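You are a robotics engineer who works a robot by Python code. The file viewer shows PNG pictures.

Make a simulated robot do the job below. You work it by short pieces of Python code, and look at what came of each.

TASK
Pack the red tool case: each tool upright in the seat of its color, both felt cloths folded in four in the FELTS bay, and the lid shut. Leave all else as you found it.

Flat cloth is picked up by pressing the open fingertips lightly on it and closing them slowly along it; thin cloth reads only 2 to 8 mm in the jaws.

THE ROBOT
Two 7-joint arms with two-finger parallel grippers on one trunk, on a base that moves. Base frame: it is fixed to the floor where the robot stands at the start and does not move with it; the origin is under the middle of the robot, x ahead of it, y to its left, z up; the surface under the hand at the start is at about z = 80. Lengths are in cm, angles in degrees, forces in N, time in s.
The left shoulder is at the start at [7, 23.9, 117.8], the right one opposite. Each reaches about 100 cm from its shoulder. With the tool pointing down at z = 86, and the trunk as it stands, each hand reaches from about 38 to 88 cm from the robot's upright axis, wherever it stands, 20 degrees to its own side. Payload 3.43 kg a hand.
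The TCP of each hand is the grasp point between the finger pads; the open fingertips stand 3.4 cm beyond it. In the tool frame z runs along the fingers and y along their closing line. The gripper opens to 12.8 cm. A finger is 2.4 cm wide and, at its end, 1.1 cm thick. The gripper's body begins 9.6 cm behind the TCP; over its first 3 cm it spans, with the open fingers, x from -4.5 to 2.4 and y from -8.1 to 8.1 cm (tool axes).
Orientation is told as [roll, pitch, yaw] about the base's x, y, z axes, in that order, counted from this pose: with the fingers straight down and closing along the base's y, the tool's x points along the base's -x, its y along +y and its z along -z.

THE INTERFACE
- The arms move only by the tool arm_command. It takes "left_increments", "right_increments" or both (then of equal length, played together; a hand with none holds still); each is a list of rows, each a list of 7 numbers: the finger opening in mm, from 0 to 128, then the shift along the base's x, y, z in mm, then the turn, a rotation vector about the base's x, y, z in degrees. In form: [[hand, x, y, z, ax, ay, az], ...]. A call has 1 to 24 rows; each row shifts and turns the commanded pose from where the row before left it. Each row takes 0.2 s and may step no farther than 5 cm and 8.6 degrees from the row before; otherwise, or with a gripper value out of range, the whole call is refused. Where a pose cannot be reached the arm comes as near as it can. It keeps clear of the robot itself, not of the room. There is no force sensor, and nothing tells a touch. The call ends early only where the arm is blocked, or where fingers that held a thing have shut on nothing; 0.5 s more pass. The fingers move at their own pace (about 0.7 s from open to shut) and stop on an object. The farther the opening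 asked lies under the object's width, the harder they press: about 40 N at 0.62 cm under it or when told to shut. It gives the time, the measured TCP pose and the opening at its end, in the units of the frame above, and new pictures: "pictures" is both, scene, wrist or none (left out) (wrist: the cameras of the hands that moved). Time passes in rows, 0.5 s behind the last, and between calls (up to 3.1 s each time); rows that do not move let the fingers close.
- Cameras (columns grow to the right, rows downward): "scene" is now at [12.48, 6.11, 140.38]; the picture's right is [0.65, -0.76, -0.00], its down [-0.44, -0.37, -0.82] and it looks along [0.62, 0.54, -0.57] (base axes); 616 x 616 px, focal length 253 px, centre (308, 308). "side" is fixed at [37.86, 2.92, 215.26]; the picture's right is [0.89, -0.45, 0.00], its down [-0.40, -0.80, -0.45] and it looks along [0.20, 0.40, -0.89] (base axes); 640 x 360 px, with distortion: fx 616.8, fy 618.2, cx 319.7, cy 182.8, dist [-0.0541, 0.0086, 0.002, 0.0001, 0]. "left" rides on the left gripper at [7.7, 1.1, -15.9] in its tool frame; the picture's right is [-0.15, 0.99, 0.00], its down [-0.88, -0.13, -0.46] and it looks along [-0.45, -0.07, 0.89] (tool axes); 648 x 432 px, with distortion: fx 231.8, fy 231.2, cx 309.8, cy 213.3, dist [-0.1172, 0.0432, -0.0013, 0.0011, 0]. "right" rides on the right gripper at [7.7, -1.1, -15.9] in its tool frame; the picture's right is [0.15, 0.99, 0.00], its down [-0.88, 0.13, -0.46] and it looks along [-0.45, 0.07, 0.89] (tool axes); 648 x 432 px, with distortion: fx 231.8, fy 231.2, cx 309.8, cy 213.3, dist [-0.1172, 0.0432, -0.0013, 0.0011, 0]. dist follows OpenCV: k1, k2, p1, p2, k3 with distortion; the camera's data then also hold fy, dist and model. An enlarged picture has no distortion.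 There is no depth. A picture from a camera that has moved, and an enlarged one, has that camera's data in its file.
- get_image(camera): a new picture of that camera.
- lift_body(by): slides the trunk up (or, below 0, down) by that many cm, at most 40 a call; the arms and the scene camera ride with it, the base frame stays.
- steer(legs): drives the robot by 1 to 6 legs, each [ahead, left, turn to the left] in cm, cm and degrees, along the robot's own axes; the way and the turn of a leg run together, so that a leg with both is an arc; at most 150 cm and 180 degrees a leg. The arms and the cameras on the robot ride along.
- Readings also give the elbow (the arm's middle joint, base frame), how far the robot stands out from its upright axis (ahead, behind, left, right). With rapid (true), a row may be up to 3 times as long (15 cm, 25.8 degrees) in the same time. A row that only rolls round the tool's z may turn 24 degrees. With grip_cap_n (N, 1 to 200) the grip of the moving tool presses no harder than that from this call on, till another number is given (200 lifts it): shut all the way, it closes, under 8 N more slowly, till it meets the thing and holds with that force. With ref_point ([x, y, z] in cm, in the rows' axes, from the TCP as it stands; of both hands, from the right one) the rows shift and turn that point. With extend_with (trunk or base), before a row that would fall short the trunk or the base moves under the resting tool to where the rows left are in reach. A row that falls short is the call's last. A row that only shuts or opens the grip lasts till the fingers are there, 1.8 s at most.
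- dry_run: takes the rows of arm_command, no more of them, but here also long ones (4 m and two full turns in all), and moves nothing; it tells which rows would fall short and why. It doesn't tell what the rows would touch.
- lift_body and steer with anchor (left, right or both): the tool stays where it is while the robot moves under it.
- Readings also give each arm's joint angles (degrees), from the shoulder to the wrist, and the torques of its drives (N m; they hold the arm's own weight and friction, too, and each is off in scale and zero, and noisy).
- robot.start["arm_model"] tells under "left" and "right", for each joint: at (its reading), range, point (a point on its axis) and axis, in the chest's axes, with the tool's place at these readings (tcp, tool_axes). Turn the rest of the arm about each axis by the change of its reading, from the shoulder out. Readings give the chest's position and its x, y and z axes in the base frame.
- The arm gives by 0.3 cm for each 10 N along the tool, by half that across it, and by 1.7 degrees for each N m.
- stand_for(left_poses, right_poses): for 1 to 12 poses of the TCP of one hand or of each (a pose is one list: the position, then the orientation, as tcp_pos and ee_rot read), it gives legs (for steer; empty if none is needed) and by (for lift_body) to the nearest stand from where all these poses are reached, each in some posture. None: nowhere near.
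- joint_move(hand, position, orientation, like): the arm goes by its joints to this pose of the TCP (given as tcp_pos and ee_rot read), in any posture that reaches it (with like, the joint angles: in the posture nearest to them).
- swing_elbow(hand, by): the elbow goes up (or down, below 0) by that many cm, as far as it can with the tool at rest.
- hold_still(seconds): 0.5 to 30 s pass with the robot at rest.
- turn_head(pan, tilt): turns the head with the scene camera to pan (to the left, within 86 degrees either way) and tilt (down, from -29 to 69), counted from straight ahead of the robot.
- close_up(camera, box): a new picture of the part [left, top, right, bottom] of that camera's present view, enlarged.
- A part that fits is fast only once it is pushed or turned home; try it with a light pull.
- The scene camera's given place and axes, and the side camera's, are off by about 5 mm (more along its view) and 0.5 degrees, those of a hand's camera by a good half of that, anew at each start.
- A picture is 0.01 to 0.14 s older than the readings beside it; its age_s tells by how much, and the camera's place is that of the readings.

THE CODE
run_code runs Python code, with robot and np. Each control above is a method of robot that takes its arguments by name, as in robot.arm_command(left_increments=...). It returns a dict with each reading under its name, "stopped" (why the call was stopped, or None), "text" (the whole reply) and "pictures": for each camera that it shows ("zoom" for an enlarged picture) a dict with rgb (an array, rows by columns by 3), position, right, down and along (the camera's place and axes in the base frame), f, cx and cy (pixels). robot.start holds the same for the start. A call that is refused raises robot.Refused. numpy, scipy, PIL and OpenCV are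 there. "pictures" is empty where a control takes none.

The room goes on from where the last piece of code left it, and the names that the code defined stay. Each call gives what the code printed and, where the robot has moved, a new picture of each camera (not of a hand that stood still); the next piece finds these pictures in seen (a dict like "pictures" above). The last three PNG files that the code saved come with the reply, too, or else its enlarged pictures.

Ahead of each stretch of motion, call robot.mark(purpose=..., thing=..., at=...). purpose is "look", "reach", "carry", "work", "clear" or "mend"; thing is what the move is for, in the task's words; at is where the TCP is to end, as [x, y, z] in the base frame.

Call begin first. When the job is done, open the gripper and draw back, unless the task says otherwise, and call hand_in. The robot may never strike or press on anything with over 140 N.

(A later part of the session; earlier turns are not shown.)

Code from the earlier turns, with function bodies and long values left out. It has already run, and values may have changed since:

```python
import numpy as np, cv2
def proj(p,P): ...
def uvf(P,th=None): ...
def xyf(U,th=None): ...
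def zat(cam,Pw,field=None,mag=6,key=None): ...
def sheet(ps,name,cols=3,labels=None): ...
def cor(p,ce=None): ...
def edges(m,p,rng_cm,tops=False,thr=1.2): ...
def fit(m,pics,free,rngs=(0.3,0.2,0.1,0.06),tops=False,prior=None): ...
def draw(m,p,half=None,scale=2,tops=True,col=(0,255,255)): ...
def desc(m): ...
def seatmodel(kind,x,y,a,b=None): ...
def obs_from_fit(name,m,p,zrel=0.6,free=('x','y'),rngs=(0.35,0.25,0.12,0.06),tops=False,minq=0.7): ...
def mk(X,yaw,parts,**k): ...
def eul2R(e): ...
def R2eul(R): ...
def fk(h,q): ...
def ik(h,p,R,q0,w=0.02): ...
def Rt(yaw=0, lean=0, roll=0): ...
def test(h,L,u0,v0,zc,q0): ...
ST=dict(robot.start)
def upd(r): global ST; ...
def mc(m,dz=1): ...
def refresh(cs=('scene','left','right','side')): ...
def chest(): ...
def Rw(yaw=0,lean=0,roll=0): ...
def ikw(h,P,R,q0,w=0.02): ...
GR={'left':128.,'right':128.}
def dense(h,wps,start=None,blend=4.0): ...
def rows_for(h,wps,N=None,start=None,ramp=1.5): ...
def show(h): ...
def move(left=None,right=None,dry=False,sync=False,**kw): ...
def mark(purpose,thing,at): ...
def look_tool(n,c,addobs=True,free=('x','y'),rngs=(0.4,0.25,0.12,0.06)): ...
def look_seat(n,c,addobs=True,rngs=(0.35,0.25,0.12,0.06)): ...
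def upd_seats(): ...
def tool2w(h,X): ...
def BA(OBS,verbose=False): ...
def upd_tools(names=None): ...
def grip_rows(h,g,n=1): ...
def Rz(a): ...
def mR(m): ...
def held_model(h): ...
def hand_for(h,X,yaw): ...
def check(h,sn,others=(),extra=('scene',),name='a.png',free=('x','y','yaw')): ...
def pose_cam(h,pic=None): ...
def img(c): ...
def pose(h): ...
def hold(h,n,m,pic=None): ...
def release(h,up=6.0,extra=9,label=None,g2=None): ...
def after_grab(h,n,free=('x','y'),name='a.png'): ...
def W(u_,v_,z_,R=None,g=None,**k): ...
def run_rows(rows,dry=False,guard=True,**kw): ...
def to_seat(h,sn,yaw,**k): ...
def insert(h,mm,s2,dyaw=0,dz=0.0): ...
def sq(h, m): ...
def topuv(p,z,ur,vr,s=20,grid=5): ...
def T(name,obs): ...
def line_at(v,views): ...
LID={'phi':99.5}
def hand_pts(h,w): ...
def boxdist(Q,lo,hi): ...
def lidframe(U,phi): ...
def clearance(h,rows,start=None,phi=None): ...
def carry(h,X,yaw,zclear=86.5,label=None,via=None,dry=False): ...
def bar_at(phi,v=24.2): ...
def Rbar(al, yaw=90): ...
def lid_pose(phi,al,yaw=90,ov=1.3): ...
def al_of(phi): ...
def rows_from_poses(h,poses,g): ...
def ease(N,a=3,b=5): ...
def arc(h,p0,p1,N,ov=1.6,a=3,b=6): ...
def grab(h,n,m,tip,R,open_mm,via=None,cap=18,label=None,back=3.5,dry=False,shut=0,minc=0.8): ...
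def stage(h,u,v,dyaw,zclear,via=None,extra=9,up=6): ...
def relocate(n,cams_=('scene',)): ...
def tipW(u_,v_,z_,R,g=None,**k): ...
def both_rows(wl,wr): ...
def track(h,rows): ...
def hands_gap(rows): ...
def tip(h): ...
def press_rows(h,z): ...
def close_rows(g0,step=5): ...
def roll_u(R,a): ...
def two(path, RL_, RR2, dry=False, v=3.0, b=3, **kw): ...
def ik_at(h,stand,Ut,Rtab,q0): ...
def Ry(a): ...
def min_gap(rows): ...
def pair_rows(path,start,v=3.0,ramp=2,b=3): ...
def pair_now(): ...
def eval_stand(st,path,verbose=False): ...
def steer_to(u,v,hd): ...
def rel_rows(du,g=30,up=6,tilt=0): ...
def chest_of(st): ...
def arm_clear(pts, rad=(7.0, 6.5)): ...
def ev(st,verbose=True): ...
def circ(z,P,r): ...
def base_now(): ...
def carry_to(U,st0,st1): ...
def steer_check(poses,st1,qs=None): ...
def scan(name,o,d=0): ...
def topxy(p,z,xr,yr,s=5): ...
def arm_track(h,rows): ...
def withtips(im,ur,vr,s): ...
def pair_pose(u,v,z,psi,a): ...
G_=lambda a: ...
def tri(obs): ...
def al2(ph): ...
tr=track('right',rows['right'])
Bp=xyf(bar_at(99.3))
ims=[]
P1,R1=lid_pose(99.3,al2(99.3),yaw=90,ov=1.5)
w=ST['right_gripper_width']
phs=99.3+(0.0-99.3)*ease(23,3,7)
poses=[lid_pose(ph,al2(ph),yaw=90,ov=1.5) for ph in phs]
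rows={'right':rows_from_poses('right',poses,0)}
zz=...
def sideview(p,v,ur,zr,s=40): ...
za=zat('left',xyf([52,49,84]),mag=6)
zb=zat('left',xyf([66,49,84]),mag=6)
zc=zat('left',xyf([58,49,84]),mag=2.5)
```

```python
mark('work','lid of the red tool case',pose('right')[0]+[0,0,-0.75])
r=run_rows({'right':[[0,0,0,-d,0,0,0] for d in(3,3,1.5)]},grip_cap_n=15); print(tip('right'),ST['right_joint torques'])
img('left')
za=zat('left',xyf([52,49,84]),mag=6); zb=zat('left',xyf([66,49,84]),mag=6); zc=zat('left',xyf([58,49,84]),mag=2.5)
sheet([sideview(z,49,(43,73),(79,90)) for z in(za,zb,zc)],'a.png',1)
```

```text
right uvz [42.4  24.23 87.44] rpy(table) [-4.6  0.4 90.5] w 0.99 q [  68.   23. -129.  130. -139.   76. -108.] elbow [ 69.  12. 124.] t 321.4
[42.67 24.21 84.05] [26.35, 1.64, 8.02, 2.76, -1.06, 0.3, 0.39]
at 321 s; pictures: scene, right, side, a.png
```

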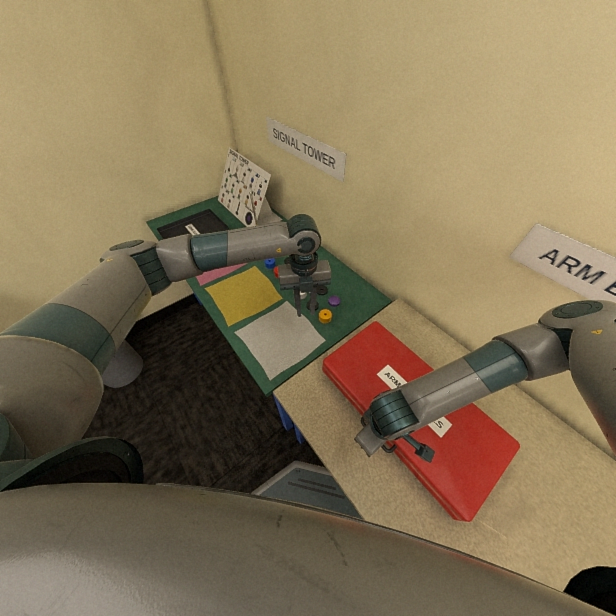

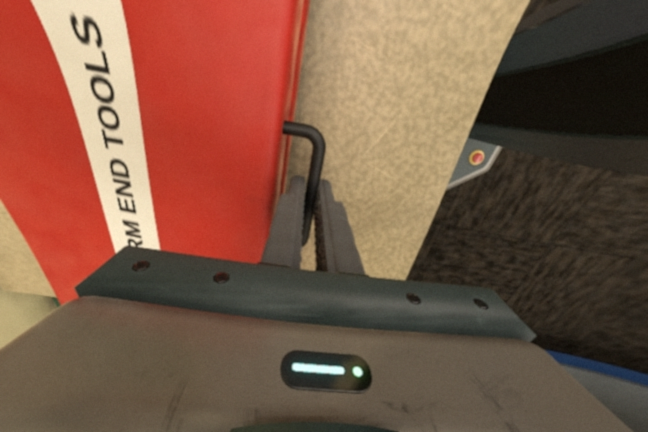

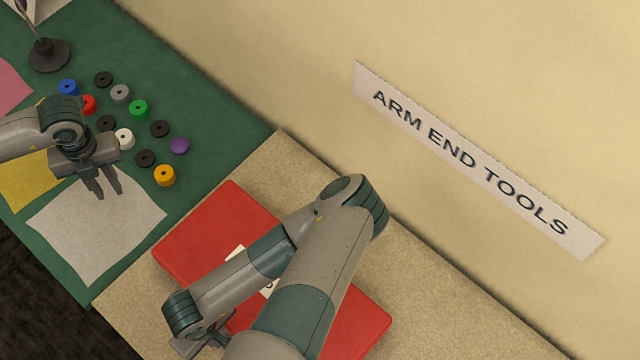

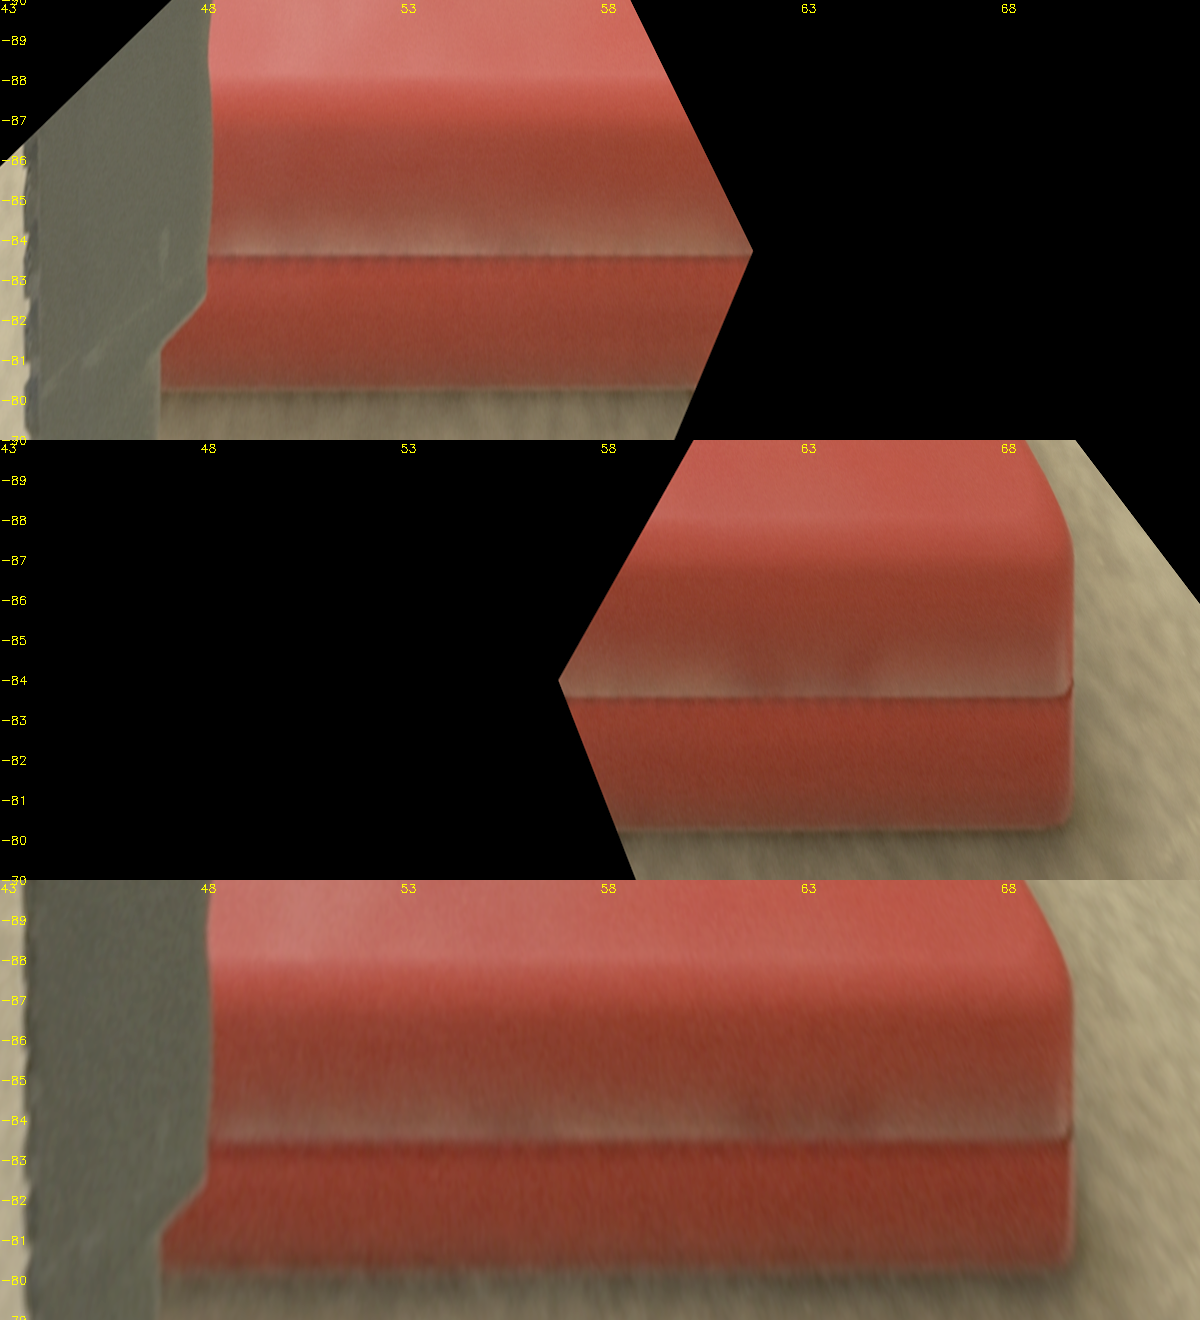

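```python
p,R=pose('right'); U=uvf(p)
wr=[dict(p=p-R[:,2]*5.5,R=R,g=19,v=2.2,b=1.2),W(44.5,26.5,98.5,Rbar(88,88),g=40,v=3.0),W(50,30,106.5,Rbar(90,80),g=70,v=3.2)]
g0=GR['right']; GR['right']=19; rr=rows_for('right',wr); GR['right']=g0
rows={'right':[[19,0,0,0,0,0,0]]+rr}
clearance('right',rows['right']); print(np.round(rows['right'],1))
mark('clear','lid of the red tool case',wr[-1]['p'])
r=run_rows(rows); print(tip('right'),tip('left'))
img('left'); img('scene'); img('side')
za=zat('left',xyf([52,49,84]),mag=6); zb=zat('left',xyf([66,49,84]),mag=6)
sheet([sideview(z,49,(43,73),(79,90)) for z in(za,zb)],'a.png',1)
z1=zat('scene',xyf([55,22,84]),mag=2.3); z2=zat('side',xyf([55,24,84]),mag=1.6); sheet([z1,z2],'b.png',2)
```

```text
min clearance: lid 0.1 (row 0) wall 32.7 lowest z 83.9
[[19.   0.   0.   0.   0.   0.   0. ]
 [19.  -0.5 -0.2  6.8  0.   0.   0. ]
 [19.  -1.4 -0.4 18.6  0.   0.   0. ]
 [19.  -1.5 -0.4 20.3  0.   0.   0. ]
 [24.2  3.1  7.1 22.9 -0.1  0.6 -0.6]
 [33.1  6.7 12.8 23.7 -0.2  1.1 -1.1]
 [42.   8.1 13.6 23.3 -0.2  1.  -1.4]
 [50.6 10.4 14.9 23.3 -0.2  0.5 -2.3]
 [59.2 11.  15.1 23.  -0.2  0.5 -2.3]
 [67.1 10.1 13.9 21.  -0.2  0.5 -2.1]
 [70.   3.7  5.   7.7 -0.1  0.2 -0.8]]
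right uvz [ 50.17  30.06 106.5 ] rpy(table) [ 0.2 -0.4 79.7] w 6.97 q [  92.   32. -114.  135. -106.   73. -116.] elbow [ 74.   8. 141.] t 324.7
[ 50.16  30.09 103.1 ] [47.84 59.86 98.61]
at 325 s; pictures: scene, right, side, a.png, b.png
```

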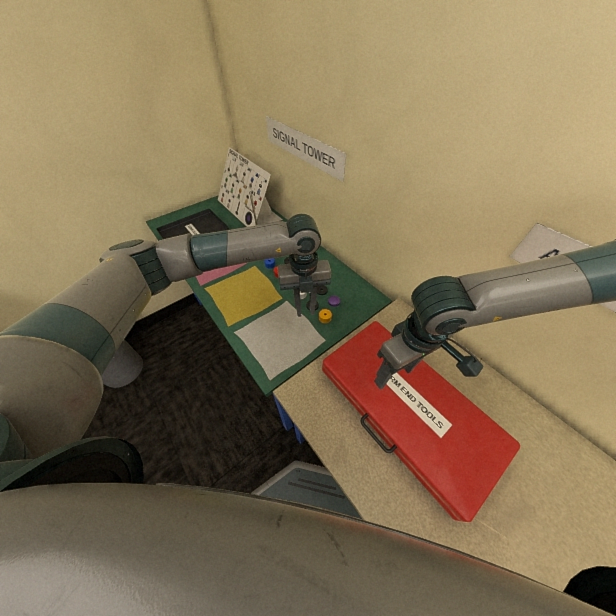

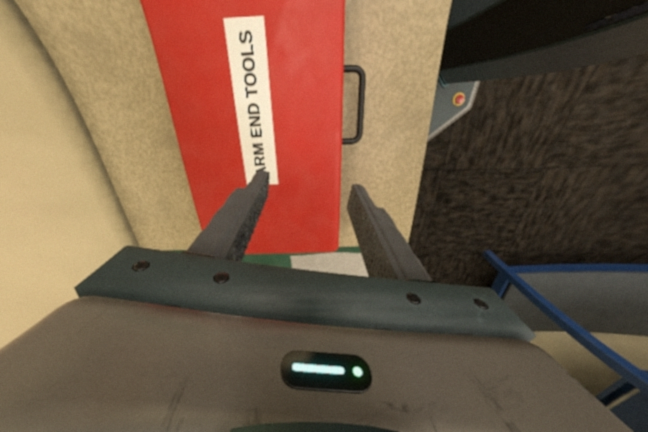

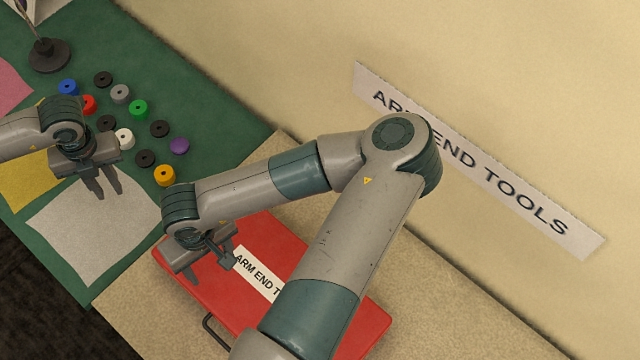

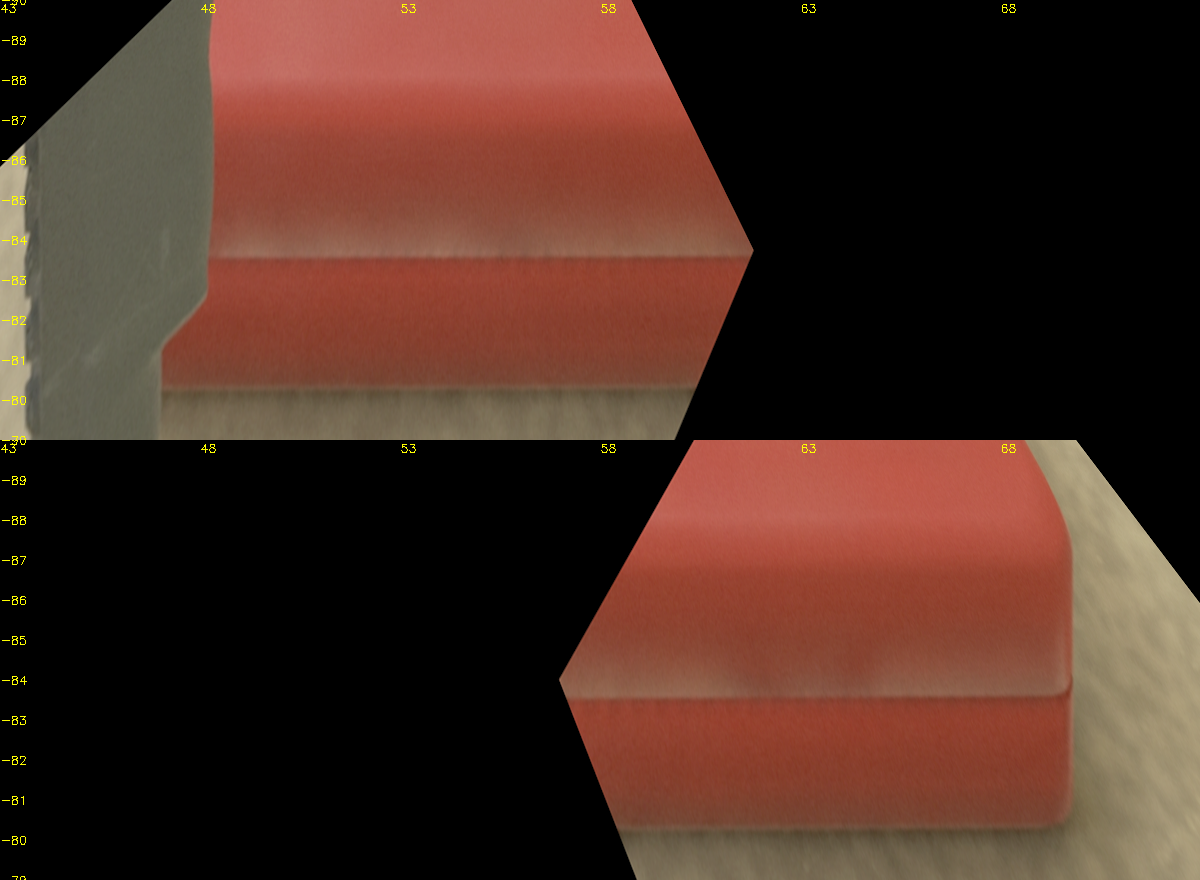

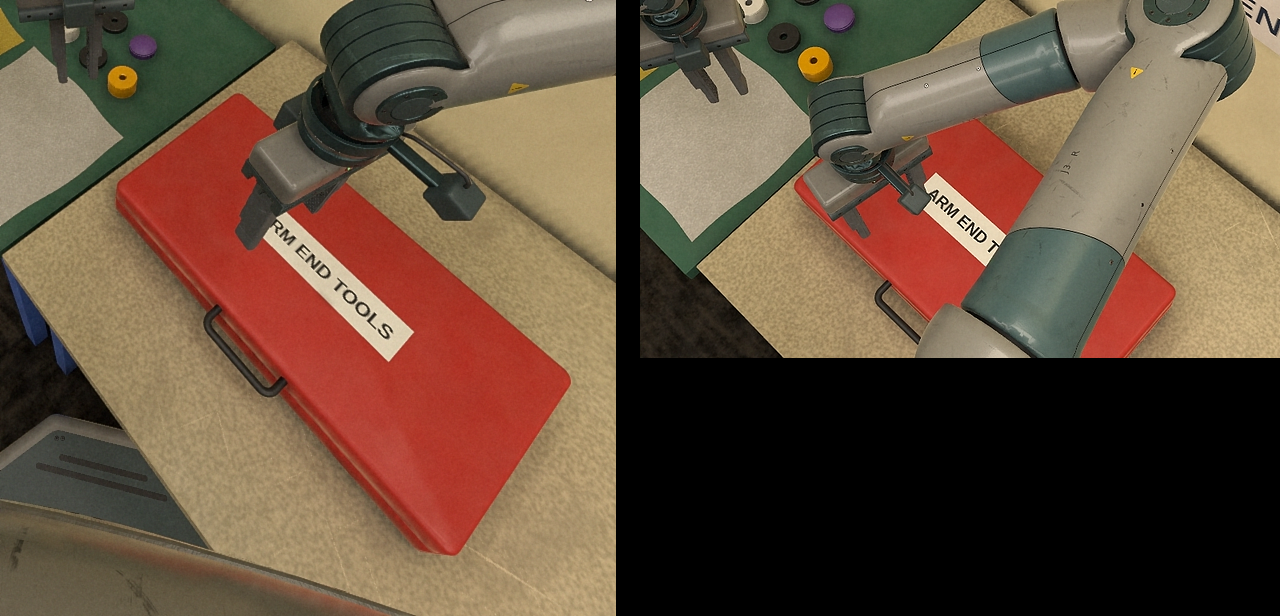

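Request:
hand_in()

```text
Handed in.
```

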